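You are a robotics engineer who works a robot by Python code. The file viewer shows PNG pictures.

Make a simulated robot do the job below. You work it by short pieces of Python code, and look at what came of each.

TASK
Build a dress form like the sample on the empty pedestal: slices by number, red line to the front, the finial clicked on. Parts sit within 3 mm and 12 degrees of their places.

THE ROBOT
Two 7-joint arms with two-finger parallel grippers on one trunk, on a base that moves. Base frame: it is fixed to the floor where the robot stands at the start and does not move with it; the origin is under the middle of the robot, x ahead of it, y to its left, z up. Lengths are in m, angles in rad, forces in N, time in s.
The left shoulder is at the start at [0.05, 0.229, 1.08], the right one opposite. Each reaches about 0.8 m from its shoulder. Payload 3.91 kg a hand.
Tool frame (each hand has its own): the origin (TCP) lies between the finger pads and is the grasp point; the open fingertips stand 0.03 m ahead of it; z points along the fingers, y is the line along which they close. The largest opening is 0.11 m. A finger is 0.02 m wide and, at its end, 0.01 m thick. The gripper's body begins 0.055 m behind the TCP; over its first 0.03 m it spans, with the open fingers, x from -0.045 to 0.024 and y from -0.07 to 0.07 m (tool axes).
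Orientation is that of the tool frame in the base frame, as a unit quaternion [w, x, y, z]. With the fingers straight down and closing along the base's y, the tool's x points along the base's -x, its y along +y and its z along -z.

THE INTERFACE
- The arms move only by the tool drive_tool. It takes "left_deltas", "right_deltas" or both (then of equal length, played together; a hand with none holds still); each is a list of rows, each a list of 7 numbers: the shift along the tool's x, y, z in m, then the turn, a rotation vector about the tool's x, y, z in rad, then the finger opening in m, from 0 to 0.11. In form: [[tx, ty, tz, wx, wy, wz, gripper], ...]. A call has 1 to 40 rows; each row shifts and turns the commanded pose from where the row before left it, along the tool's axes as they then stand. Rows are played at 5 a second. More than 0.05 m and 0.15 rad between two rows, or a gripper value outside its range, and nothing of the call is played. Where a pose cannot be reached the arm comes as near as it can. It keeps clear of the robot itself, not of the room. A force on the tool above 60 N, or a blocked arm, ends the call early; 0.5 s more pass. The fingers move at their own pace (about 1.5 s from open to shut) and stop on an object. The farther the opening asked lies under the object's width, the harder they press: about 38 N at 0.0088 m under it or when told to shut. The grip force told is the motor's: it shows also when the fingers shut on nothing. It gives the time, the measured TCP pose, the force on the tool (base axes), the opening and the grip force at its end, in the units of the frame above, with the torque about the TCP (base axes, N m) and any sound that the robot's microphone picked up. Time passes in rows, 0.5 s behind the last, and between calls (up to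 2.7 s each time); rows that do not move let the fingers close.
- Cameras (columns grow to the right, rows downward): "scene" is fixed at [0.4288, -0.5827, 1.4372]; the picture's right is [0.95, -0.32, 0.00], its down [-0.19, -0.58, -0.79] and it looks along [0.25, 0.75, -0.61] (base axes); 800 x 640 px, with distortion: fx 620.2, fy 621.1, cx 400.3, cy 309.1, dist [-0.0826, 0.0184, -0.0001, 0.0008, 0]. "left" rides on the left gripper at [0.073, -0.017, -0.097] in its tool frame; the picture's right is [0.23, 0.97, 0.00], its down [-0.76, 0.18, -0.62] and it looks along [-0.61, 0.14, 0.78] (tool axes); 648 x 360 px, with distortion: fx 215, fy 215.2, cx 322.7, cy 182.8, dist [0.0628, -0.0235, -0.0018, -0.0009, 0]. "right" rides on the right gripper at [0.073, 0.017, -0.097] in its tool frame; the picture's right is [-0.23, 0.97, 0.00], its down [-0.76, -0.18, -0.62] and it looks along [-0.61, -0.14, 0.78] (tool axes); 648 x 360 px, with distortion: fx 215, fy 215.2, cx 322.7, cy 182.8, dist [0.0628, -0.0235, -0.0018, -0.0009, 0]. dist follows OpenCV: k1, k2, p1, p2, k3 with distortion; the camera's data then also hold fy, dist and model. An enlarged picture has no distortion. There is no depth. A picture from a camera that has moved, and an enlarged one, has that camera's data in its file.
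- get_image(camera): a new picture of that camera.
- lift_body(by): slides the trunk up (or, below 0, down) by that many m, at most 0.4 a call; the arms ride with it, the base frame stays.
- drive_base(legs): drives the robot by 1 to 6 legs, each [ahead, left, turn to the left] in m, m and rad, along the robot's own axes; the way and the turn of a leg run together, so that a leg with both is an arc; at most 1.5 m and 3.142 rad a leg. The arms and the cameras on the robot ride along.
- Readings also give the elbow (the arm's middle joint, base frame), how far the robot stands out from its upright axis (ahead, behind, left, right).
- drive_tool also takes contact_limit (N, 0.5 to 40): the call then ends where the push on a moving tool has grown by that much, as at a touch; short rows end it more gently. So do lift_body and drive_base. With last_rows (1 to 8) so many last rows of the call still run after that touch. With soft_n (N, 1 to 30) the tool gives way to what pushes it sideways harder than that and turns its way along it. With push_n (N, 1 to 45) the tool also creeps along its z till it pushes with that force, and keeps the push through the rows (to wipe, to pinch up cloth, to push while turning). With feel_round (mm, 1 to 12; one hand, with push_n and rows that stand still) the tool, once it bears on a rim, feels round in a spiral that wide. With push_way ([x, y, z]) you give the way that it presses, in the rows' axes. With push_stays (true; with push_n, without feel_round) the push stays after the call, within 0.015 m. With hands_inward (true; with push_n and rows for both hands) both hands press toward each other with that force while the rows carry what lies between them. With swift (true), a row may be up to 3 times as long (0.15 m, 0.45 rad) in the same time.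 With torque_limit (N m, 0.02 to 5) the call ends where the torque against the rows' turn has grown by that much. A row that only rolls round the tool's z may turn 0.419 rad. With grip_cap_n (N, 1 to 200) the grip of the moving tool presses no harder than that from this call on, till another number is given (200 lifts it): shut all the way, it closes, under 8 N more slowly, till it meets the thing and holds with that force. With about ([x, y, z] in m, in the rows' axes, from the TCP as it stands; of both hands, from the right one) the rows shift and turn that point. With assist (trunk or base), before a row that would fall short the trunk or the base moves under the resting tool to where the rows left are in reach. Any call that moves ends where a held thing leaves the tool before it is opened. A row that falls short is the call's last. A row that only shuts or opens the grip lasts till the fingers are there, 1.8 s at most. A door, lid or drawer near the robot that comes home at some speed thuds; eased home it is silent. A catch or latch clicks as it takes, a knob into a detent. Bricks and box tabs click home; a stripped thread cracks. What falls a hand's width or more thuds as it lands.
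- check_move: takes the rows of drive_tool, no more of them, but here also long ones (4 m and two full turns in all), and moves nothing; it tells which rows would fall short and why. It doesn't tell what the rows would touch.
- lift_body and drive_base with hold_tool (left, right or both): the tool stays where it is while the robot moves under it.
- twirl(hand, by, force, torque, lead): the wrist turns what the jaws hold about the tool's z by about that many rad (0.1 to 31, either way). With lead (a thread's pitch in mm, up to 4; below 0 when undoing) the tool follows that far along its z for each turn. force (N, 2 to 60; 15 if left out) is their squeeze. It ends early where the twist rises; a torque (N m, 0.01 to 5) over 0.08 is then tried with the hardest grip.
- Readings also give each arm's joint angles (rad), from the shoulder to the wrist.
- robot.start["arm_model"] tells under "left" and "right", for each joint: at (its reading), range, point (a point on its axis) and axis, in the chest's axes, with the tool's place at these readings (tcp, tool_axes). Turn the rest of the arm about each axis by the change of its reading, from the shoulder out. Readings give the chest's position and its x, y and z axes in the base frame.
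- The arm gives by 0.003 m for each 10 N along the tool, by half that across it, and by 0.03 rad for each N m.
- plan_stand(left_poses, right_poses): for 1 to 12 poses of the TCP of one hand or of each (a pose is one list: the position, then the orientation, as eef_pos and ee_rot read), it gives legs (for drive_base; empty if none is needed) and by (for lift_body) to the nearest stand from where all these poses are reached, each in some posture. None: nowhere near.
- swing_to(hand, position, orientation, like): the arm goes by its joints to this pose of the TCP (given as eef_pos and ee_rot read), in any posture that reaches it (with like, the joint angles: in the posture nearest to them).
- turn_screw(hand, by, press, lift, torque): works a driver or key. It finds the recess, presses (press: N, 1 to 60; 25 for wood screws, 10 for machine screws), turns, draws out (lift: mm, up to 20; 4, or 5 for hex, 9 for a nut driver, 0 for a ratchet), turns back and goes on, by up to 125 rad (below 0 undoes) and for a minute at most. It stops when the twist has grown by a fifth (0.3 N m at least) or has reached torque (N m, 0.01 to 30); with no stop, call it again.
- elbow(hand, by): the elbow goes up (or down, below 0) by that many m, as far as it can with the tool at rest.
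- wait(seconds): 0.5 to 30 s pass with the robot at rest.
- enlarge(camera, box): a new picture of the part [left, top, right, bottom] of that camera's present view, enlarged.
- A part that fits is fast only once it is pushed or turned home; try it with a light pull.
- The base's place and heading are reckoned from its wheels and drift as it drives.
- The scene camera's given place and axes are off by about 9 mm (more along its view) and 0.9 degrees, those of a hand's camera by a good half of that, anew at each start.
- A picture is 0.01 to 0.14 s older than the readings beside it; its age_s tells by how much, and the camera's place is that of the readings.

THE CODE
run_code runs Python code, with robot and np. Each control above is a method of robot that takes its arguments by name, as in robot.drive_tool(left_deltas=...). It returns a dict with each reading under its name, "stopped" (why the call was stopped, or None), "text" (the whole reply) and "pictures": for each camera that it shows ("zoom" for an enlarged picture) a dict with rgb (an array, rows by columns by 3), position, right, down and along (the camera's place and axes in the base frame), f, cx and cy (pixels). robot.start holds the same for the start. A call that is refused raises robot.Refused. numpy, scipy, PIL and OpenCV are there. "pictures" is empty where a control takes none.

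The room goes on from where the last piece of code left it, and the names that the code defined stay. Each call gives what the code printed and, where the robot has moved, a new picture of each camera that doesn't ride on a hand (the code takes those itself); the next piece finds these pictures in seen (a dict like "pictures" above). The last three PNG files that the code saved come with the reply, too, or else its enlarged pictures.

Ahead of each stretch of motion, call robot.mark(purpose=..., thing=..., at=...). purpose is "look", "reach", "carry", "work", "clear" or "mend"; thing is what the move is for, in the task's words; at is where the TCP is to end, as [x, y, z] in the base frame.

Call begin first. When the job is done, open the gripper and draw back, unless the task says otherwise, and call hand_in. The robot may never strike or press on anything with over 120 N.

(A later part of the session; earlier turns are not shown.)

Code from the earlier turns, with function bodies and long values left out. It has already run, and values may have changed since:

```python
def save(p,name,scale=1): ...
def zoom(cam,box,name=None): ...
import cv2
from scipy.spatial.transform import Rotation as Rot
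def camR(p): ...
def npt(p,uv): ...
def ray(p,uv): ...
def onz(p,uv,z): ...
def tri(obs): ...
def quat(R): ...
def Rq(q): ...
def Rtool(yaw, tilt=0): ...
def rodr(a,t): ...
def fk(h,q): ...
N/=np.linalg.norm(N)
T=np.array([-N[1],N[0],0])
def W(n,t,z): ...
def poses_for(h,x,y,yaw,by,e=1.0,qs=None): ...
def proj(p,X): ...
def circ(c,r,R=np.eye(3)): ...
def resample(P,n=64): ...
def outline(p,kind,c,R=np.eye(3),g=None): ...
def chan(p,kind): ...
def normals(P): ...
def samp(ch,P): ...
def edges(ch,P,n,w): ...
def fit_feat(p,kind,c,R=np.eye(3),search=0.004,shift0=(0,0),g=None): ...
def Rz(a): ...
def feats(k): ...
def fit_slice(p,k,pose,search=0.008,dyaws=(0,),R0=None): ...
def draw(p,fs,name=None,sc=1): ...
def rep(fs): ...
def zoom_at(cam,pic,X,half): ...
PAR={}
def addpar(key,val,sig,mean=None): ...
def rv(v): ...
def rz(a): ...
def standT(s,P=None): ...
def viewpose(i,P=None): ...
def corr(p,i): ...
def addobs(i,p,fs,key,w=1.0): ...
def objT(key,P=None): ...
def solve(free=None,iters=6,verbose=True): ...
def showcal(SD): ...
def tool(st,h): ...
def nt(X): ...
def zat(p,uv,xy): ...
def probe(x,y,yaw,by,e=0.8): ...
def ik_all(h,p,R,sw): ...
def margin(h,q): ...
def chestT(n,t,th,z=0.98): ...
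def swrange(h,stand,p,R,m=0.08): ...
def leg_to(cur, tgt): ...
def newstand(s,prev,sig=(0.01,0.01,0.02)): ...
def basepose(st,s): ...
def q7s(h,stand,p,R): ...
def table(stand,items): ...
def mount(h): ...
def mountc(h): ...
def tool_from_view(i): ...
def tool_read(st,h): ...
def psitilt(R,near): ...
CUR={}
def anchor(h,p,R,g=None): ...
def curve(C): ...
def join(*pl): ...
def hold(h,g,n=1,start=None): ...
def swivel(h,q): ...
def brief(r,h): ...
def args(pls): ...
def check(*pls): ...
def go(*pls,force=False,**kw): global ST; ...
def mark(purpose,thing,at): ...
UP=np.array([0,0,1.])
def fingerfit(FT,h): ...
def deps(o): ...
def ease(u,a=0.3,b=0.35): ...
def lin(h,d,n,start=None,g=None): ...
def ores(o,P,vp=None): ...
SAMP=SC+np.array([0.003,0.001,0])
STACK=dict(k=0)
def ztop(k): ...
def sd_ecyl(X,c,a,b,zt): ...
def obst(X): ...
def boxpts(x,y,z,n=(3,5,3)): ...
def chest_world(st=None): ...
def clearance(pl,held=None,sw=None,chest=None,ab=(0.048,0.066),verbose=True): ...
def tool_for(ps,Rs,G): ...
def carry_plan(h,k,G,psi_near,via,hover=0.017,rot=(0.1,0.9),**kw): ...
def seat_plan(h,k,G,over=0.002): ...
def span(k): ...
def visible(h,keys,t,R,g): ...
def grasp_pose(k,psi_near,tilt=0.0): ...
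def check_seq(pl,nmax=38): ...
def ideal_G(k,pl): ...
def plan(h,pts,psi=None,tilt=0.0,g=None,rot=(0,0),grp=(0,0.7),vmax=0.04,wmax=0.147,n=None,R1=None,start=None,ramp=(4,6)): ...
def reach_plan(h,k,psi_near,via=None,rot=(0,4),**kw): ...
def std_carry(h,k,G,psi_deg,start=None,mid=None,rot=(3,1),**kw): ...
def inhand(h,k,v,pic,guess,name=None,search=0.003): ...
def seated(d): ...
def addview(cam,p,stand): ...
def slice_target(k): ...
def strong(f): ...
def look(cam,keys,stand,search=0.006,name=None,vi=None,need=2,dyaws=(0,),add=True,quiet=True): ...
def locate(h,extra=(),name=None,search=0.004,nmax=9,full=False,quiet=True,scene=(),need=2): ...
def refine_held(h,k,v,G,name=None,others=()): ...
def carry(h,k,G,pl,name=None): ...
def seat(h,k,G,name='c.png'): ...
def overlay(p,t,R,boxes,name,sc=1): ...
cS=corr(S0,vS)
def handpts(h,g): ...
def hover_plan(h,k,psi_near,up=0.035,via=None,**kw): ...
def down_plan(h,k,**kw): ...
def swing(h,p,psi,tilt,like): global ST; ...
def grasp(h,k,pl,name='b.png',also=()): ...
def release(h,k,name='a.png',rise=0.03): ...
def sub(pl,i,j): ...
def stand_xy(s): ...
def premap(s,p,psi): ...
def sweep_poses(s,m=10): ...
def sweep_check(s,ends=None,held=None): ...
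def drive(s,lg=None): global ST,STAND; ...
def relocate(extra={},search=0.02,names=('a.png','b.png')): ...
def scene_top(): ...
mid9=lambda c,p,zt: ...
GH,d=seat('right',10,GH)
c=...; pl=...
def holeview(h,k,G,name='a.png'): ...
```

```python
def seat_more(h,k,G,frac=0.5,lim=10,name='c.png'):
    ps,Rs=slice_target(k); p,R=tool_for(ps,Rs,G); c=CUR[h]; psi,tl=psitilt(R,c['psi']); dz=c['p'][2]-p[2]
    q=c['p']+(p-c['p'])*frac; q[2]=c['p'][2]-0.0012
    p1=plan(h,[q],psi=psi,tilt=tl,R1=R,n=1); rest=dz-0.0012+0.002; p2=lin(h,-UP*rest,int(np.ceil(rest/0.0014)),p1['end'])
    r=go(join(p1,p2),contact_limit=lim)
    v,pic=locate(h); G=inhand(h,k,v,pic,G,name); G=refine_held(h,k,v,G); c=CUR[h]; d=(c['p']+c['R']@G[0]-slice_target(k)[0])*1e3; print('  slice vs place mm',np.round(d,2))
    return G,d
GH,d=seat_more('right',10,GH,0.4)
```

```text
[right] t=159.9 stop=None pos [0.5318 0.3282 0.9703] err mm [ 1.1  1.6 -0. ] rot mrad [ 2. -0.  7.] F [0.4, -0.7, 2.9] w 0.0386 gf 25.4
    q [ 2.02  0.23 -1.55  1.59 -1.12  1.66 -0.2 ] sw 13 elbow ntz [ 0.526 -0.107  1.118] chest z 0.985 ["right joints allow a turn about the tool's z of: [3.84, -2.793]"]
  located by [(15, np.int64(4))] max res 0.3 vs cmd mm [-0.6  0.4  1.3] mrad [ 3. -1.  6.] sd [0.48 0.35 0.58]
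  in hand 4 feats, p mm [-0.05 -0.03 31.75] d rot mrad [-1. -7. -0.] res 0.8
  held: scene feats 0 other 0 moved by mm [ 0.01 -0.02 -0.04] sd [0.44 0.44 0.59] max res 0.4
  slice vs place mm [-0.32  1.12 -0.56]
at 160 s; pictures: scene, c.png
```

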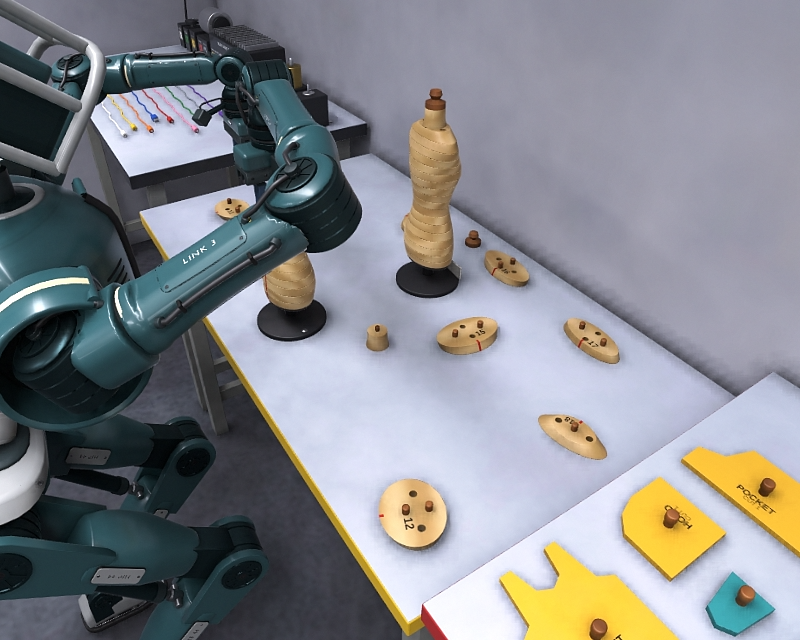

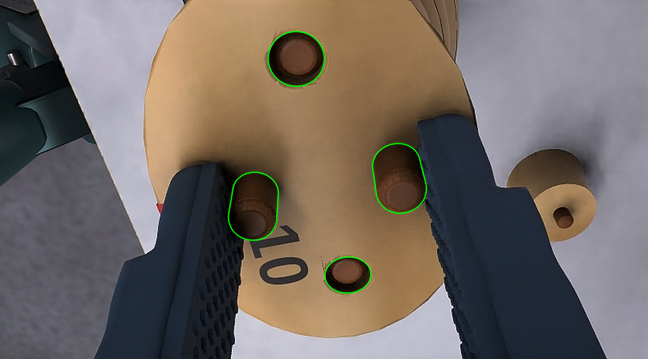

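```python
def seat(h,k,G,name='c.png'):
    r=go(seat_plan(h,k,G),contact_limit=9)
    v,pic=locate(h); G=inhand(h,k,v,pic,G,name); G=refine_held(h,k,v,G); c=CUR[h]; d=(c['p']+c['R']@G[0]-slice_target(k)[0])*1e3; print('  slice vs place mm',np.round(d,2))
    return G,d
def seated(d): return abs(d[2])<1.5 and np.hypot(d[0],d[1])<2.2
release('right',10)
c=CUR['right']['p']
pr=hover_plan('right',12,-98,up=0.04,via=lambda e:[c*0.6+e*0.4+UP*0.1,e+UP*0.08]); clearance(pr,sw=5)
pd=down_plan('right',12,start=pr['end']); G_=ideal_G(12,pd); pc_=std_carry('right',12,G_,-75,start=pd['end']); print(check_seq(join(pr,pd,pc_)))
locate('left'); c=CUR['left']['p']
pl=reach_plan('left',11,16,via=lambda p:[np.r_[c[:2]*0.3+p[:2]*0.7,c[2]-0.02],p+UP*0.06],n=len(pr['rows'])-4); clearance(pl)
G_=ideal_G(11,pl); pc_=std_carry('left',11,G_,15,start=pl['end']); clearance(pc_,G_,ab=(0.045,0.056)); print(check_seq(join(pl,pc_)))
```

```text
[right] t=161.6 stop=None pos [0.5322 0.3275 0.9994] err mm [ 2.2  0.6 -2.2] rot mrad [-0.  1.  0.] F [-1.0, -1.1, 0.2] w 0.0536 gf 0.0
    q [ 2.06  0.21 -1.52  1.52 -1.09  1.72 -0.22] sw 13 elbow ntz [ 0.52  -0.104  1.129] chest z 0.985 ["right joints allow a turn about the tool's z of: [3.84, -2.793]"]
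  located by [('s', np.int64(4)), (15, np.int64(4)), ('scene', 0)] max res 0.3 vs cmd mm [-0.   0.1 -0.8] mrad [1. 1. 1.] sd [0.48 0.39 0.43]
  slice 10 on stack: mm [0.21 1.63 0.01] deg 0.4
  rows 18 clear: {'hand-stack': (0.019, 0)} joint margins [-0.17  0.6  -0.55  0.51  1.41  0.19  2.16]
every row is in reach
  located by [(11, np.int64(4)), (13, np.int64(4))] max res 0.5 vs cmd mm [ 0.3 -0.3  0.1] mrad [ 0. -0. -1.] sd [0.23 0.18 0.11]
  rows 14 clear: {} joint margins [0.72 1.31 0.37 0.83 0.98 0.39 2.45]
  rows 19 clear: {'hand-stack': (0.023, 19), 'held-stack': (0.005, 19)} joint margins [0.54 0.68 0.32 0.82 0.76 0.19 1.62]
left hand would fall short: row 29, 30, 31 (row 29: the arm would meet the other arm; short by 0.024 m and 0.0 rad; no clear posture reaches the last pose from here; it does with the base 0.1 m ahead and 0.0 to the left; it does with the tool turned by [0.14, -0.506, 0.0] rad about the base axes; with assist the robot looks for a place from which the rows are in reach)
at 162 s; pictures: scene, a.png
```

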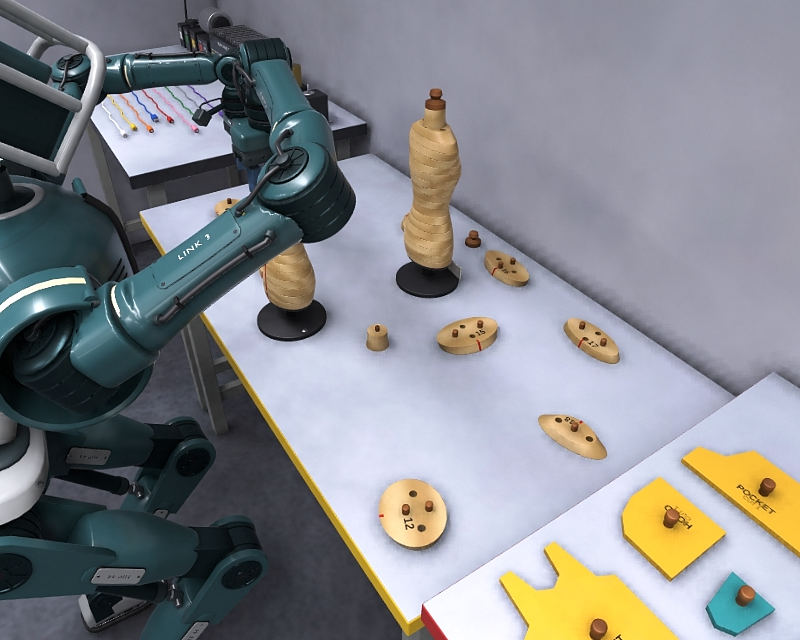

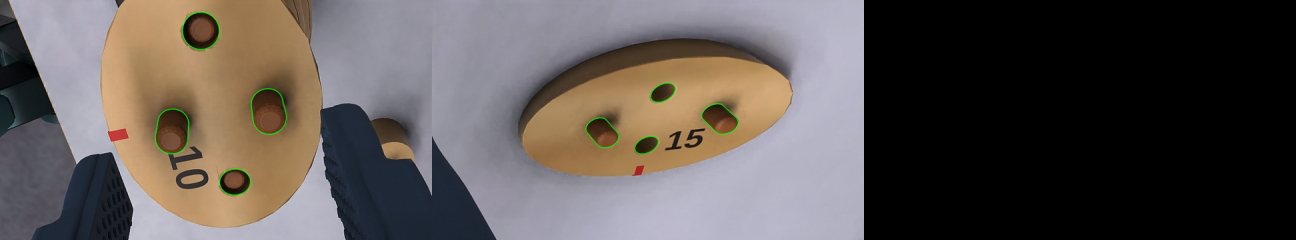

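```python
GL=grasp('left',11,pl,also=[pr])
scene_top(); locate('right',full=True)
pl=std_carry('left',11,GL,15); clearance(pl,GL,ab=(0.045,0.056))
GL=carry('left',11,GL,pl,'a.png')
```

```text
[left] t=165.6 stop=None pos [0.4741 0.7642 0.7869] err mm [2.1 0.5 0. ] rot mrad [ 3. -4. -1.] F [-0.4, 0.4, 1.0] w 0.0607 gf 26.5
    q [ 1.97  1.24 -2.11  1.58  1.69 -1.41  0.32] sw 12 elbow ntz [0.361 0.687 1.021] chest z 0.987 ["left joints allow a turn about the tool's z of: [3.316, -2.618]", "right joints allow a turn about the tool's z of: [3.665, -2.094]"]
[right] t=165.6 stop=None pos [ 0.6065 -0.1307  0.8277] err mm [-2.2 -1.1  1.1] rot mrad [-0. -3. -3.] F [0.4, -0.4, -0.3] w 0.0577 gf 0.0
    q [ 1.76  1.57 -1.67  1.94 -1.54  1.66 -0.81] sw -3 elbow ntz [ 0.268 -0.367  0.991] chest z 0.987 ["left joints allow a turn about the tool's z of: [3.316, -2.618]", "right joints allow a turn about the tool's z of: [3.665, -2.094]"]
  located by [] max res -1.0 vs cmd mm [ 0.4 -1.2  1. ] mrad [ 3. -2. -4.] sd [0.7 0.7 0.7]
  in hand 4 feats, p mm [-0.22  0.21 32.95] d rot mrad [-1. -6.  1.] res 0.6
  scene sees 4 of slice 10 [ 0.19  1.61 -0.05]
  located by [(12, np.int64(4))] max res 0.3 vs cmd mm [-1.2 -1.1  1.2] mrad [ 1. -4. -2.] sd [0.4  0.31 0.42]
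  rows 19 clear: {'hand-stack': (0.022, 19), 'held-stack': (0.005, 19)} joint margins [0.51 0.68 0.26 0.82 0.75 0.22 1.63]
[left] t=169.7 stop=None pos [0.5316 0.328  1.0045] err mm [1.8 1.4 0.1] rot mrad [-5.  1.  5.] F [-1.2, 0.4, -1.2] w 0.0607 gf 26.4
    q [ 2.29  0.26 -1.8   1.57  2.26 -1.57  1.23] sw 30 elbow ntz [0.481 0.461 1.183] chest z 0.984 ["left joints allow a turn about the tool's z of: [4.363, -2.094]"]
  located by [(13, np.int64(2)), (15, np.int64(2))] max res 0.2 vs cmd mm [1.4 0.4 0.1] mrad [-4.  2.  4.] sd [0.34 0.3  0.22]
  in hand 4 feats, p mm [-0.21  0.23 32.66] d rot mrad [1. 2. 0.] res 0.3
  held: scene feats 2 other 0 moved by mm [-0.28 -0.02  0.32] sd [0.14 0.26 0.21] max res 0.7
at 170 s; pictures: scene, b.png, a.png
```

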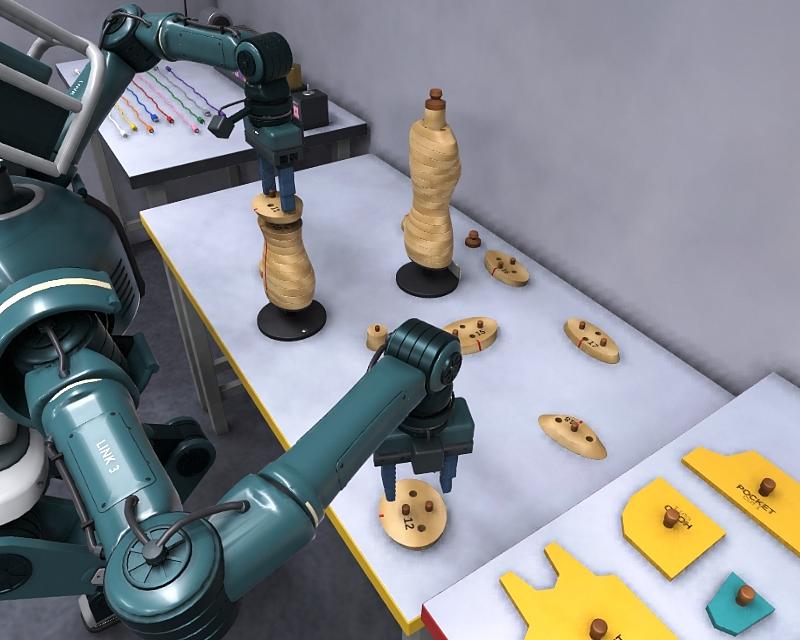

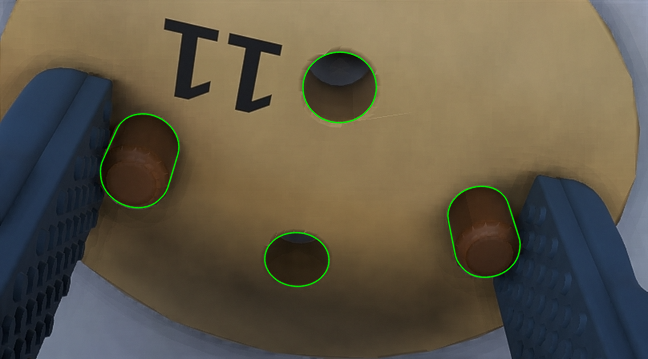

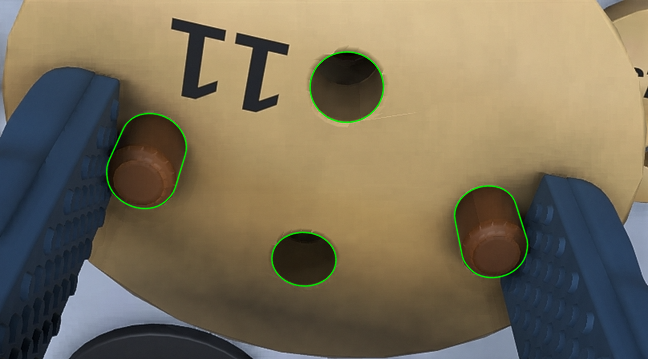

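```python
def seat_plan(h,k,G,over=0.002):
    ps,Rs=slice_target(k); p,R=tool_for(ps,Rs,G); psi,tl=psitilt(R,CUR[h]['psi'])
    e=np.r_[PAR[('t',0)][:2]-ps[:2],0]; e*=min(1,0.001/(np.linalg.norm(e)+1e-9))
    print('  trim mm',np.round((p-CUR[h]['p'])*1e3,2),'mrad',np.round(Rot.from_matrix(R@CUR[h]['R'].T).as_rotvec()*1e3,1),'ease',np.round(e*1e3,1))
    p1=plan(h,[p+UP*0.0145],psi=psi,tilt=tl,R1=R,n=1); p2=lin(h,-UP*0.006,4,p1['end']); p3=lin(h,-UP*0.006+e,3,p2['end']); p4=lin(h,-UP*(0.0025+over),3,p3['end'])
    return join(p1,p2,p3,p4)
GL,d=seat('left',11,GL)
if seated(d):
    release('left',11)
    c=CUR['left']['p']
    for ps in [18,-162]:
        pl=hover_plan('left',13,ps,up=0.04,via=lambda e:[np.r_[c[:2]*0.3+e[:2]*0.7,c[2]+0.015],np.r_[e[:2],c[2]-0.02]+T*0.04,e+UP*0.08+T*0.015]); STACK['k']=12; clearance(sub(pl,5,len(pl['rows'])),sw=5); STACK['k']=11; clearance(pl,sw=10); print(check(pl))
```

```text
trim mm [ -1.22  -0.47 -17.66] mrad [ 5.7 -5.6 -5. ] ease [-0. -1.  0.]
[left] t=172.1 stop=None pos [0.5304 0.3274 0.9866] err mm [0.5 1.8 1.7] rot mrad [ 1. -1. -6.] F [-1.0, 0.5, 5.0] w 0.0607 gf 26.8
    q [ 2.27  0.27 -1.81  1.61  2.23 -1.53  1.25] sw 30 elbow ntz [0.487 0.462 1.177] chest z 0.984 ["left joints allow a turn about the tool's z of: [4.363, -2.094]"]
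  located by [(13, np.int64(3)), (15, np.int64(2))] max res 0.4 vs cmd mm [0.1 2.4 1.6] mrad [-1. -1. -6.] sd [0.33 0.28 0.2 ]
  in hand 4 feats, p mm [-0.16  0.22 32.61] d rot mrad [0. 2. 0.] res 0.1
  held: scene feats 2 other 0 moved by mm [ 0.07 -0.06  0.22] sd [0.14 0.25 0.21] max res 0.7
  slice vs place mm [ 0.23  1.41 -0.38]
[left] t=174.1 stop=None pos [0.5292 0.3286 1.0145] err mm [-0.8  0.6 -2.1] rot mrad [3. 2. 1.] F [-1.0, -0.2, 0.6] w 0.0759 gf 0.1
    q [ 2.3   0.26 -1.77  1.55  2.26 -1.6   1.23] sw 29 elbow ntz [0.48  0.457 1.182] chest z 0.984 ["left joints allow a turn about the tool's z of: [4.363, -2.094]"]
  located by [('s', np.int64(4)), (13, np.int64(3)), ('scene', np.int64(4))] max res 0.4 vs cmd mm [-0.  -1.6 -1.3] mrad [2. 3. 0.] sd [0.35 0.28 0.39]
  slice 11 on stack: mm [ 0.39  1.64 -0.1 ] deg -0.2
  rows 9 clear: {'hand-stack': (0.019, 0)} joint margins [0.9  0.95 0.9  0.69 0.85 0.15 1.86]
  rows 14 clear: {'hand-stack': (0.02, 1)} joint margins [0.82 0.67 0.78 0.69 0.8  0.2  1.64]
every row is in reach
  rows 19 clear: {'hand-stack': (0.01, 0)} joint margins [0.9  0.8  0.9  0.69 0.85 0.14 1.  ]
  rows 24 clear: {'hand-stack': (0.02, 2)} joint margins [0.82 0.67 0.78 0.69 0.8  0.2  0.99]
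every row is in reach
at 174 s; pictures: scene, c.png, a.png
```

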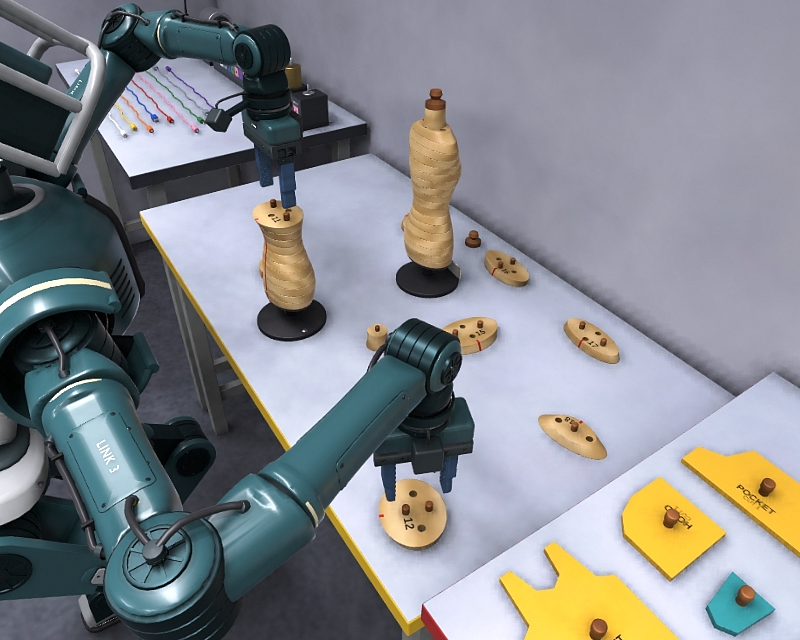

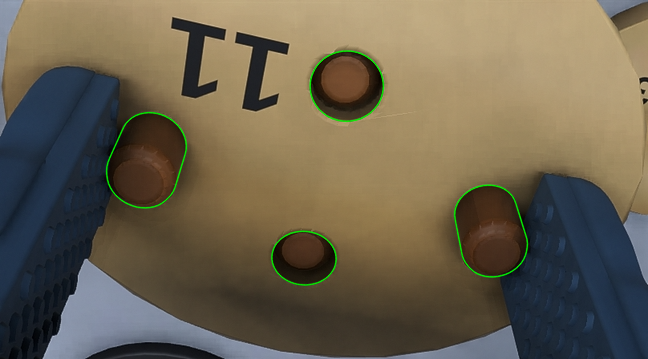

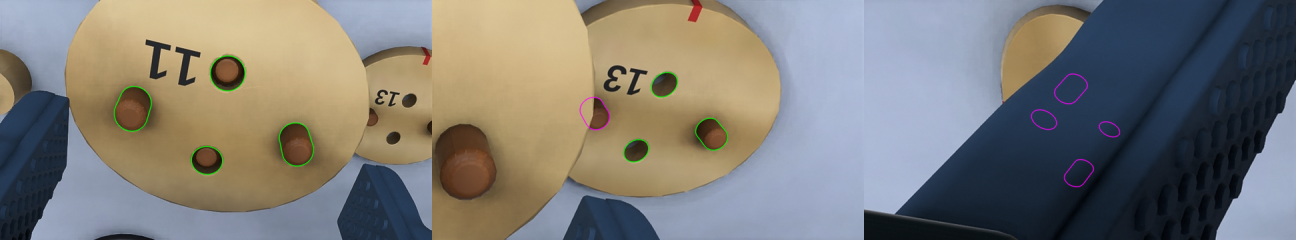

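```python
p13,psi13=grasp_pose(13,np.radians(18)); e=p13+T*0.08+UP*0.07
pk=plan('left',[np.r_[c[:2]*0.4+e[:2]*0.6,c[2]+0.03],np.r_[e[:2],c[2]-0.04],e],psi=psi13,g=span(13)+0.018); clearance(pk,sw=10)
locate('right'); pl=down_plan('right',12,n=len(pk['rows'])-4)
GH=grasp('right',12,pl,also=[pk])
pl=std_carry('right',12,GH,-75); clearance(pl,GH,ab=(0.05,0.06))
GH=carry('right',12,GH,pl,'a.png')
```

```text
rows 13 clear: {'hand-stack': (0.02, 1)} joint margins [0.81 0.67 0.7  0.69 0.79 0.2  1.64]
  located by [(12, np.int64(4))] max res 0.3 vs cmd mm [0.  0.3 0. ] mrad [-0.  0.  1.] sd [0.15 0.18 0.38]
[right] t=177.1 stop=None pos [ 0.6082 -0.1293  0.7853] err mm [-0.4  0.2 -1.3] rot mrad [-0. -3. -2.] F [0.1, -0.6, 0.6] w 0.0387 gf 26.1
    q [ 1.69  1.57 -1.72  1.94 -1.58  1.54 -0.81] sw 1 elbow ntz [ 0.268 -0.37   0.986] chest z 0.984 ["left joints allow a turn about the tool's z of: [3.84, -2.269]", "right joints allow a turn about the tool's z of: [3.665, -2.094]"]
[left] t=177.1 stop=None pos [0.5239 0.5676 0.8552] err mm [ 0.8  1.7 -1.4] rot mrad [ 0. -2.  2.] F [-0.8, 0.3, 0.1] w 0.0788 gf 0.0
    q [ 2.09  0.88 -2.04  1.83  1.86 -1.44  0.9 ] sw 16 elbow ntz [0.436 0.627 1.08 ] chest z 0.984 ["left joints allow a turn about the tool's z of: [3.84, -2.269]", "right joints allow a turn about the tool's z of: [3.665, -2.094]"]
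  located by [] max res -1.0 vs cmd mm [-0.7  0.3 -1. ] mrad [ 1. -3.  1.] sd [0.7 0.7 0.7]
  in hand 4 feats, p mm [-0.32 -0.13 32.04] d rot mrad [ 3. -7. -2.] res 1.2
  rows 20 clear: {'hand-stack': (0.021, 20), 'held-stack': (0.005, 20)} joint margins [-0.09  0.57 -0.48  0.57  1.28  0.08  2.19]
[right] t=181.4 stop=None pos [0.5329 0.3276 1.0163] err mm [ 2.9  0.6 -1.2] rot mrad [-2. -2. -3.] F [-0.3, 0.5, -0.7] w 0.0387 gf 26.3
    q [ 2.17  0.2  -1.61  1.48 -1.    1.69 -0.27] sw 20 elbow ntz [ 0.502 -0.103  1.157] chest z 0.984 ["right joints allow a turn about the tool's z of: [3.84, -2.793]"]
  located by [(15, np.int64(4))] max res 0.2 vs cmd mm [2.8 0.6 0.1] mrad [ 1.  1. -4.] sd [0.48 0.37 0.6 ]
  in hand 4 feats, p mm [-0.28 -0.13 32.07] d rot mrad [-1. -1. -0.] res 0.7
  held: scene feats 0 other 0 moved by mm [ 0.01 -0.02 -0.01] sd [0.43 0.44 0.62] max res 0.5
at 181 s; pictures: scene, b.png, a.png
```

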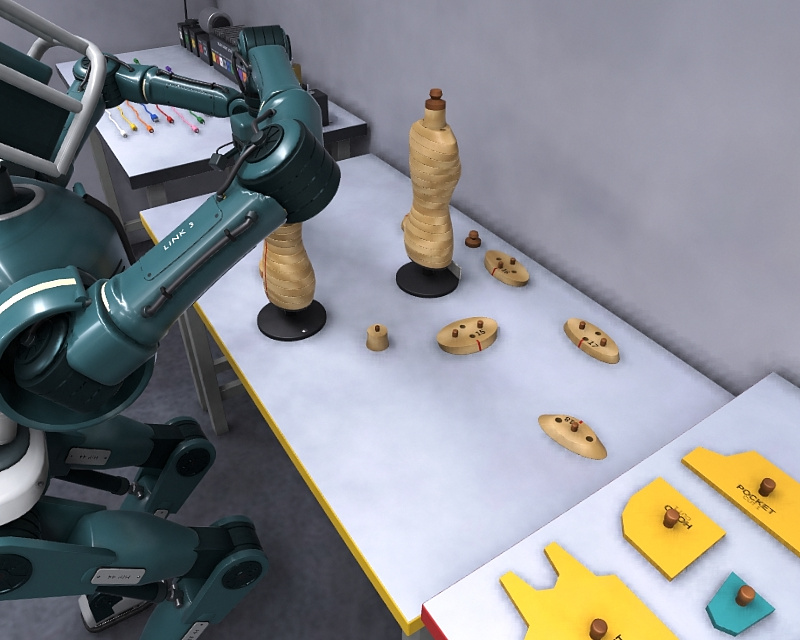

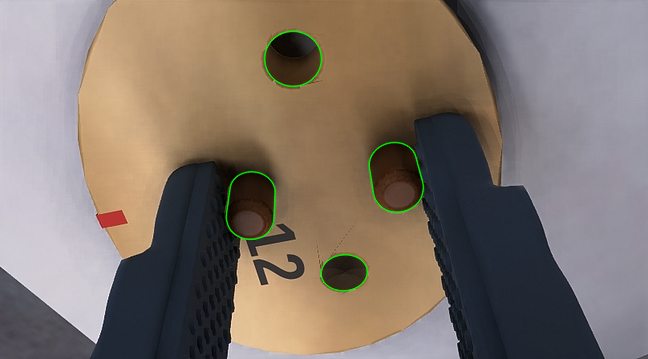

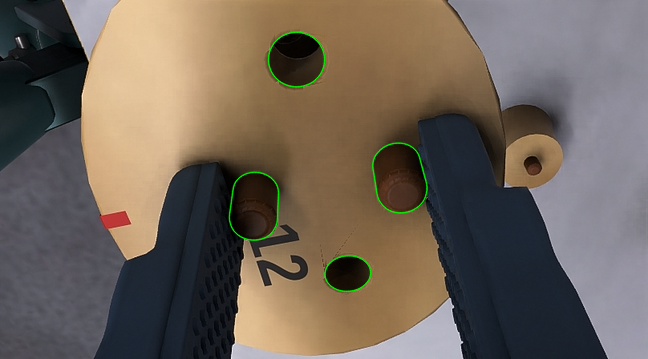

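```python
def seat_plan(h,k,G,over=0.002):
    ps,Rs=slice_target(k); p,R=tool_for(ps,Rs,G); psi,tl=psitilt(R,CUR[h]['psi'])
    e=1.6*np.r_[PAR[('t',0)][:2]-ps[:2],0]; e*=min(1,0.002/(np.linalg.norm(e)+1e-9)); tr=p-CUR[h]['p']
    print('  trim mm',np.round(tr*1e3,2),'mrad',np.round(Rot.from_matrix(R@CUR[h]['R'].T).as_rotvec()*1e3,1),'ease',np.round(e*1e3,1))
    p1=plan(h,[p+UP*0.0145],psi=psi,tilt=tl,R1=R,n=2 if np.linalg.norm(tr[:2])>0.0015 else 1); p2=lin(h,-UP*0.006,4,p1['end']); p3=lin(h,-UP*0.006+e,3,p2['end']); p4=lin(h,-UP*(0.0025+over),3,p3['end'])
    return join(p1,p2,p3,p4)
GH,d=seat('right',12,GH)
if seated(d):
    release('right',12)
    for stand in [(0.27,0.2,-28),(0.25,0.2,-40),(0.25,0.25,-40)]:
        table(stand,[(14,'left'),(15,'right'),(18,'right')])
```

```text
trim mm [ -2.77  -0.69 -17.09] mrad [-0.1  0.2  4.4] ease [-0.5 -1.9  0. ]
[right] t=184.1 stop=None pos [0.5301 0.3268 0.9977] err mm [ 0.5  1.8 -0.8] rot mrad [-3.  0. -5.] F [0.1, 0.5, 4.8] w 0.0387 gf 26.5
    q [ 2.14  0.21 -1.62  1.53 -1.02  1.66 -0.24] sw 20 elbow ntz [ 0.507 -0.107  1.153] chest z 0.984 ["right joints allow a turn about the tool's z of: [3.84, -2.793]"]
  located by [(15, np.int64(4))] max res 0.3 vs cmd mm [0.6 0.4 0.6] mrad [-2.  0. -6.] sd [0.48 0.36 0.59]
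  in hand 4 feats, p mm [-0.18 -0.1  31.93] d rot mrad [-1. -1.  1.] res 0.8
  held: scene feats 0 other 0 moved by mm [ 0.02 -0.05 -0.06] sd [0.44 0.44 0.61] max res 0.6
  slice vs place mm [ 0.19 -1.56 -1.31]
[right] t=186.2 stop=None pos [0.5309 0.3267 1.0263] err mm [ 0.7  1.3 -2.8] rot mrad [-1.  0.  3.] F [0.2, -0.8, -0.4] w 0.0539 gf 0.1
    q [ 2.18  0.2  -1.59  1.47 -0.99  1.72 -0.27] sw 20 elbow ntz [ 0.501 -0.102  1.16 ] chest z 0.984 ["right joints allow a turn about the tool's z of: [3.84, -2.793]"]
  located by [('s', np.int64(4)), (15, np.int64(4)), ('scene', 0)] max res 0.9 vs cmd mm [-0.3 -0.6 -1.9] mrad [-0.  0.  2.] sd [0.46 0.37 0.42]
  slice 12 on stack: mm [ 0.21 -0.06 -0.1 ] deg -0.3
(0.27, 0.2, -28)
14 left  psi pick -130 place  -75 -117 -116 -117 -121 -128c e0.88 |   34f  25   13   -0  -15a e1.99
14 left  psi pick   50 place  105   63   64   63   59   52c e0.88 | -146f-155 -167  180  165a e1.99
15 right psi pick  -79 place -165   far  far  far  far  far |   72f  69f  63   55   45  e1.27
15 right psi pick  101 place   15   far  far  far  far  far | -108f-111f-117 -125 -135  e1.27
18 right psi pick  118 place  -75   far  far  far  far  far |  -22f -24f -30  -37  -47  e1.12
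18 right psi pick  -62 place  105   far  far  far  far  far |  158f 156f 150  143  133  e1.12
(0.25, 0.2, -40)
14 left  psi pick -130 place  -75 -117 -116 -117 -122c-130c e1.00 |   36f  26   12   -2a -18a e2.09
14 left  psi pick   50 place  105   63   64   63   58c  50c e1.00 | -144f-154 -168  178a 162a e2.09
15 right psi pick  -79 place -165   far  far  far  far  far |   54b  53b  50b  44b  36b e0.96
15 right psi pick  101 place   15   far  far  far  far  far | -126b-127b-130b-136b-144b e0.96
18 right psi pick  118 place  -75   far  far  far  far  far |  -41b -42b -45b -50b -57b e0.76
18 right psi pick  -62 place  105   far  far  far  far  far |  139b 138b 135b 130b 123b e0.76
(0.25, 0.25, -40)
14 left  psi pick -130 place  -75 -112 -111 -113 -117c-125c e0.99 |   38f  29   17    4  -11a e1.99
14 left  psi pick   50 place  105   68   69   67   63c  55c e0.99 | -142f-151 -163 -176  169a e1.99
15 right psi pick  -79 place -165   far  far  far  far  far |   53f  51f  47   40   32  e1.07
15 right psi pick  101 place   15   far  far  far  far  far | -127f-129f-133 -140 -148  e1.07
18 right psi pick  118 place  -75   far  far  far  far  far |  -42f -43f -47b -53  -60b e0.90
18 right psi pick  -62 place  105   far  far  far  far  far |  138f 137f 133b 127  120b e0.90
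at 186 s; pictures: scene, c.png, a.png
```

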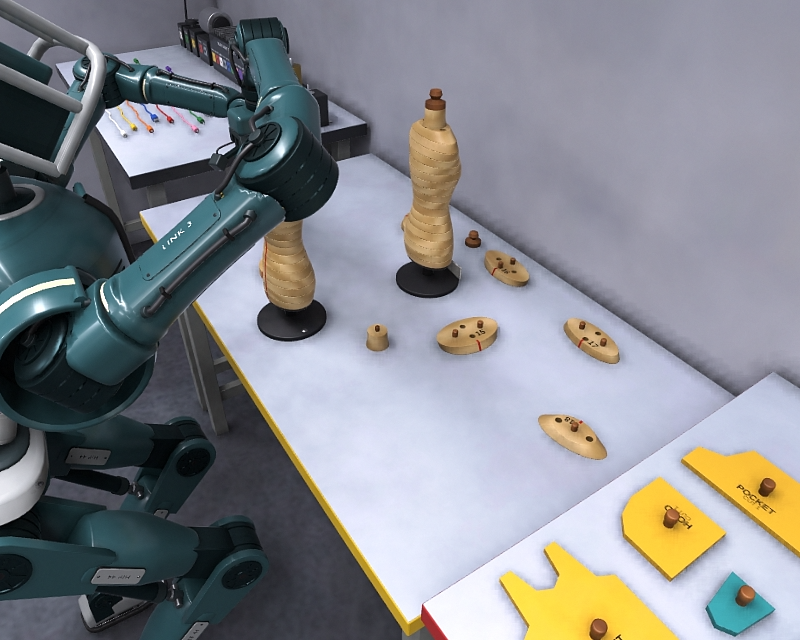

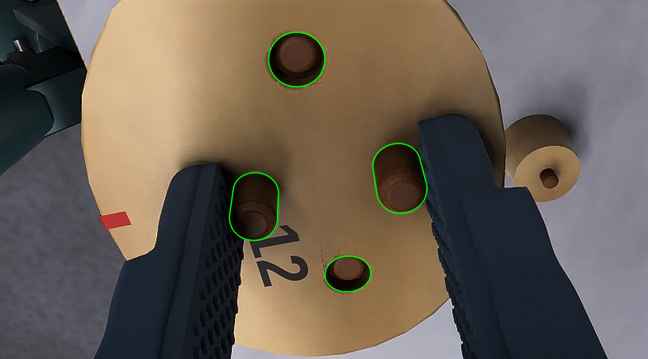

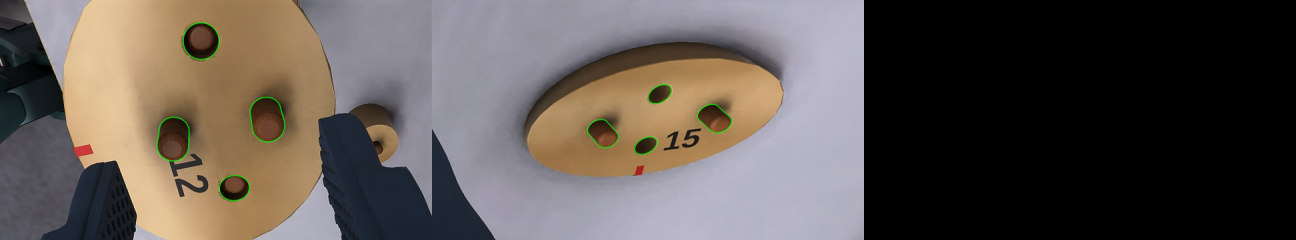

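```python
def sd_band(X,c,a,b,z0,z1):
    d=X-c; u=d@N; w=d@T; r=np.hypot(u,w)+1e-9; re=1/np.sqrt((u/r/a)**2+(w/r/b)**2+1e-12); dr=r-re; dz=np.maximum(X[:,2]-z1,z0-X[:,2])
    return np.where((dr>0)&(dz>0),np.hypot(dr,dz),np.maximum(dr,dz))
BANDS=[(0.062,0.062,0.7,0.75),(0.048,0.064,0.79,0.858),(0.043,0.058,0.858,0.872),(0.038,0.051,0.872,0.93),(0.045,0.055,0.93,0.955),(0.052,0.062,0.955,1.0),(0.044,0.066,1.0,1.052)]
def obst(X):
    n=X@N; t=X@T; z=X[:,2]; P0=PAR[('t',0)][:3]; zt=ztop(STACK['k']); o={}
    o['sample']=np.min([sd_band(X,SAMP,*b) for b in BANDS]+[sd_band(X,SAMP,0.02,0.02,0.7,1.115),sd_band(X,SAMP+N*0.062,0.006,0.04,0.7,0.775)],0)
    o['stack']=np.min([sd_band(X,P0,a,b,z0,min(z1,zt)) for a,b,z0,z1 in BANDS if z0<zt-0.003]+[sd_band(X,P0,0.021,0.032 if STACK['k']<18 else 0.021,0.7,zt+0.012+STACK.get('extra',0))],0)
    o['wall']=1.11-n
    d=np.c_[0.465-n,t+0.405,z-0.83]; o['rtable']=np.where((d>0).any(1),np.linalg.norm(np.maximum(d,0),axis=1),d.max(1))
    return o
S2b=(0.245,0.04,52); S5=(0.25,0.25,-42)
p15,psi15=grasp_pose(15,np.radians(-79)); q,ps=premap(S2b,p15-N*0.01-T*0.05+UP*0.1,psi15); c=CUR['right']['p']; print(nt(q),np.degrees(ps))
pr=plan('right',[c*0.6+q*0.4+UP*0.06,q],psi=ps,g=span(15)+0.018); clearance(pr,sw=5); print(check(pr))
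locate('left'); c=CUR['left']['p']
pl=reach_plan('left',13,18,via=lambda p:[p+UP*0.06+T*0.02],n=len(pr['rows'])-4); clearance(pl)
G_=ideal_G(13,pl)
mid13=lambda c,p,zt:[c+UP*0.05+T*0.005,np.r_[c[:2],zt-0.08]+T*0.035,np.r_[c[:2],zt+0.012]+T*0.015]
pc_=std_carry('left',13,G_,15,start=pl['end'],mid=mid13); clearance(sub(pc_,0,len(pc_['rows'])-4),G_,ab=(0.05,0.06))
print(check(pl,pr))
```

```text
[[ 0.4626 -0.3551  0.8867]] -130.60870982252726
  rows 19 clear: {'hand-stack': (0.018, 2), 'hand-rtable': (0.027, 19)} joint margins [-1.77  0.58 -0.4   0.37  1.55  0.13  2.43]
right hand would fall short: row 13, 14, 15, 16, 17, 18 (row 13: joint 6 at its end (1 is at the shoulder); short by 0.009 m and 0.017 rad; another posture of the arm reaches the last pose; with assist the robot looks for a place from which the rows are in reach)
  located by [(13, np.int64(4))] max res 0.3 vs cmd mm [-0.4  0.9 -0.9] mrad [-1. -2.  1.] sd [0.21 0.22 0.34]
  rows 15 clear: {'hand-stack': (0.036, 15)} joint margins [0.88 1.1  0.52 0.68 1.   0.57 1.87]
  rows 12 clear: {'hand-stack': (0.036, 0), 'held-stack': (0.03, 12)} joint margins [0.66 0.76 0.62 0.69 0.68 0.18 1.8 ]
right hand would fall short: row 13, 14, 15, 16, 17, 18 (row 13: joint 6 at its end (1 is at the shoulder); short by 0.009 m and 0.017 rad; another posture of the arm reaches the last pose; with assist the robot looks for a place from which the rows are in reach)
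at 186 s; pictures: scene, 1038_zoom.png
```

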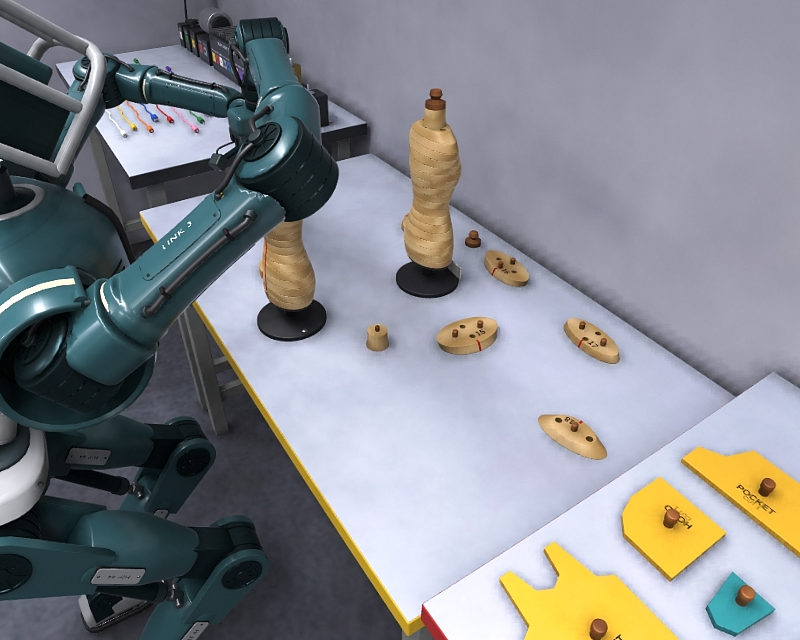

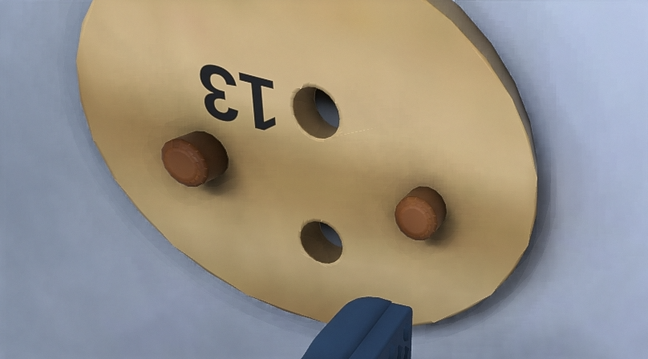

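```python
S6a=(0.25,0.10,15)
q,ps=premap(S6a,p15-N*0.02-T*0.05+UP*0.115,psi15); c=CUR['right']['p']; print(nt(q),np.degrees(ps))
pr=plan('right',[c*0.5+q*0.5+UP*0.085,q],psi=ps,g=span(15)+0.018,vmax=0.035); clearance(pr,sw=10)
pl=reach_plan('left',13,18,via=lambda p:[p+UP*0.06+T*0.02],n=max(9,len(pr['rows'])-4)); clearance(pl)
GL=grasp('left',13,pl,also=[pr]); scene_top()
pl=std_carry('left',13,GL,15,mid=mid13,vmax=0.035); clearance(sub(pl,0,len(pl['rows'])-4),GL,ab=(0.05,0.06))
GL=carry('left',13,GL,pl,'a.png')
```

```text
[[ 0.6955 -0.1444  0.9017]] -93.60870982252727
  rows 16 clear: {'hand-stack': (0.018, 1)} joint margins [0.83 0.59 0.64 0.92 1.58 0.18 2.33]
  rows 12 clear: {'hand-stack': (0.036, 12)} joint margins [0.88 1.1  0.52 0.68 1.   0.57 1.87]
[left] t=189.7 stop=None pos [0.5424 0.4902 0.7865] err mm [-0.8  1.7 -0.2] rot mrad [ 0. -2.  2.] F [1.3, 1.0, -1.2] w 0.0607 gf 26.6
    q [ 1.93  0.67 -2.06  1.83  1.79 -1.25  1.12] sw 22 elbow ntz [0.492 0.575 1.064] chest z 0.984 ["left joints allow a turn about the tool's z of: [4.014, -2.094]", "right joints allow a turn about the tool's z of: [3.665, -2.269]"]
[right] t=189.7 stop=None pos [0.7105 0.0369 0.9009] err mm [ 1.1  1.4 -0.8] rot mrad [-1.  4.  1.] F [0.4, -0.2, -0.1] w 0.0797 gf 0.1
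    q [ 1.97  0.91 -1.81  1.52 -1.33  1.67 -0.67] sw 6 elbow ntz [ 0.438 -0.293  1.061] chest z 0.984 ["left joints allow a turn about the tool's z of: [4.014, -2.094]", "right joints allow a turn about the tool's z of: [3.665, -2.269]"]
  located by [] max res -1.0 vs cmd mm [-0.7 -0.2  0.6] mrad [ 1. -3.  1.] sd [0.7 0.7 0.7]
  in hand 4 feats, p mm [-0.25  0.28 32.85] d rot mrad [ 2. -3. -0.] res 0.5
  scene sees 4 of slice 12 [ 0.2  -0.15 -0.28]
  rows 14 clear: {'hand-stack': (0.036, 0), 'held-stack': (0.028, 14)} joint margins [0.58 0.73 0.51 0.68 0.62 0.23 1.82]
[left] t=193.7 stop=None pos [0.5317 0.3249 1.0306] err mm [ 2.  -0.5 -1.5] rot mrad [3. 7. 3.] F [0.0, 0.7, -0.6] w 0.0607 gf 26.4
    q [ 2.31  0.24 -1.76  1.5   2.29 -1.64  1.22] sw 30 elbow ntz [0.477 0.453 1.188] chest z 0.984 ["left joints allow a turn about the tool's z of: [4.363, -2.094]"]
  located by [(15, np.int64(2))] max res 0.3 vs cmd mm [ 1.8 -0.3 -1.6] mrad [3. 7. 4.] sd [0.48 0.38 0.62]
  in hand 4 feats, p mm [-0.32  0.28 32.88] d rot mrad [-1. -1. -0.] res 0.3
  held: scene feats 2 other 0 moved by mm [-0.53  0.06  0.4 ] sd [0.16 0.29 0.21] max res 0.5
at 194 s; pictures: scene, b.png, a.png
```

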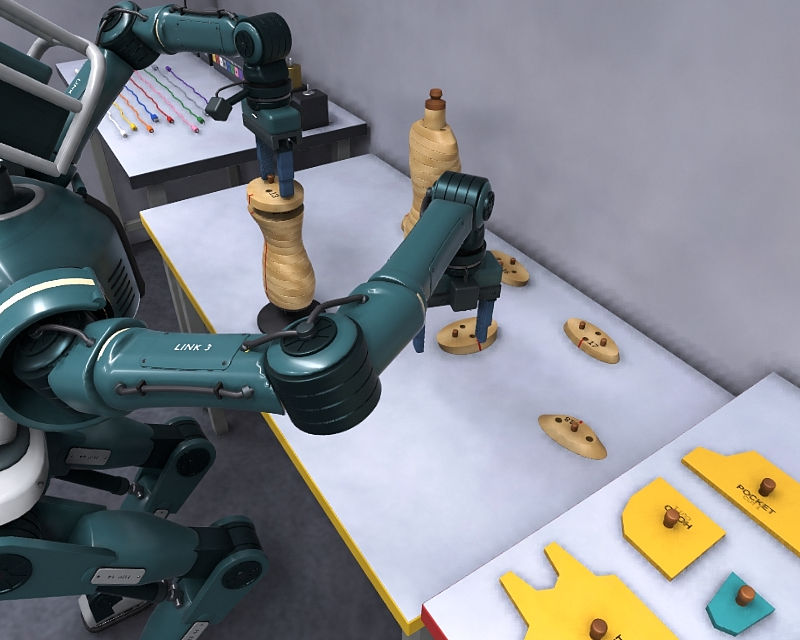

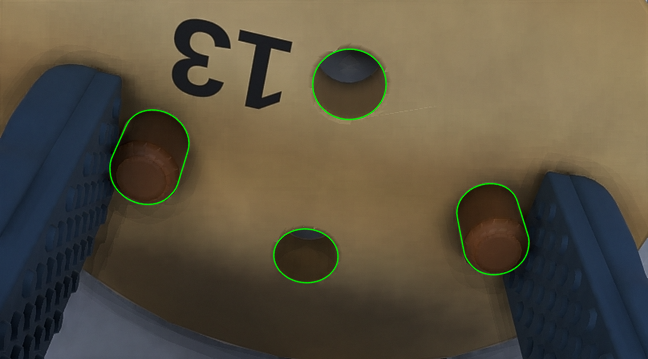

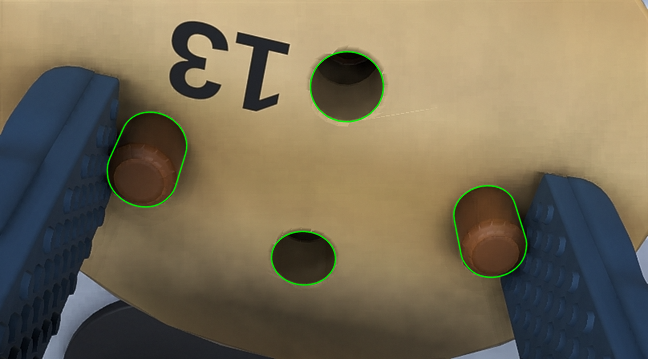

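```python
GL,d=seat('left',13,GL)
if seated(d):
    release('left',13,rise=0.035)
    p14,psi14=grasp_pose(14,np.radians(-130)); c=CUR['left']['p']
    q,ps=premap(S5,p14+UP*0.10-N*0.035+T*0.02,psi14); print(nt(p14),nt(q),np.degrees(ps))
    pl=plan('left',[c*0.55+q*0.45+UP*0.1,q],psi=ps,g=span(14)+0.018); clearance(pl,sw=10); print(check(pl))
    sweep_check(S5,{'left':pl['end']})
    print(nt(onz(cS,[(131,178),(367,123)],0.82)),nt(onz(cS,[(131,178),(367,123)],0.86)))
```

```text
trim mm [ -1.29   0.33 -15.76] mrad [-5.1 -6.3 -4.4] ease [0. 0. 0.]
[left] t=196.2 stop=None pos [0.5304 0.3264 1.0145] err mm [0.7 1.  1.4] rot mrad [-4. -1. -3.] F [-0.6, -0.5, 2.5] w 0.0607 gf 26.3
    q [ 2.29  0.26 -1.77  1.55  2.26 -1.6   1.23] sw 29 elbow ntz [0.481 0.46  1.179] chest z 0.984 ["left joints allow a turn about the tool's z of: [4.363, -2.094]"]
  located by [(15, np.int64(2))] max res 0.1 vs cmd mm [0.7 0.4 1.7] mrad [-4. -1. -3.] sd [0.48 0.37 0.62]
  in hand 4 feats, p mm [-0.32  0.28 32.93] d rot mrad [0. 1. 0.] res 0.2
  held: scene feats 2 other 0 moved by mm [-0.33  0.02  0.38] sd [0.16 0.29 0.21] max res 0.4
  slice vs place mm [ 0.41  0.31 -0.06]
[left] t=197.8 stop=None pos [0.53   0.3262 1.0483] err mm [-0.1  0.3 -1.7] rot mrad [-0.  2. -1.] F [0.8, 0.1, -0.5] w 0.0757 gf 0.1
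    q [ 2.34  0.24 -1.75  1.46  2.31 -1.67  1.2 ] sw 30 elbow ntz [0.47  0.453 1.195] chest z 0.984 ["left joints allow a turn about the tool's z of: [4.363, -2.094]"]
  located by [('s', np.int64(4)), ('scene', np.int64(3))] max res 0.3 vs cmd mm [-0.1 -0.9 -1.6] mrad [0. 0. 1.] sd [0.37 0.28 0.39]
  slice 13 on stack: mm [ 0.31 -0.54 -0.06] deg -0.1
[[0.9898 0.3457 0.7867]] [[0.6455 0.7273 0.8867]] -88.43700328439206
  rows 20 clear: {'hand-stack': (0.025, 0)} joint margins [0.42 0.64 0.16 0.83 0.72 0.15 1.12]
every row is in reach
  base path n,t,deg [(np.float64(0.199), np.float64(0.17), 0), (np.float64(0.204), np.float64(0.189), -8), (np.float64(0.212), np.float64(0.207), -17), (np.float64(0.222), np.float64(0.223), -25), (np.float64(0.235), np.float64(0.237), -34), (np.float64(0.25), np.float64(0.25), -42)]
  sweep left ends at [0.955 0.366 0.887] {}
  sweep right ends at [ 0.409 -0.316  0.902] {}
[[0.4624 0.7609 0.82  ]
 [1.0969 0.7744 0.82  ]] [[0.4502 0.6675 0.86  ]
 [1.0429 0.6801 0.86  ]]
at 198 s; pictures: scene, c.png, a.png
```

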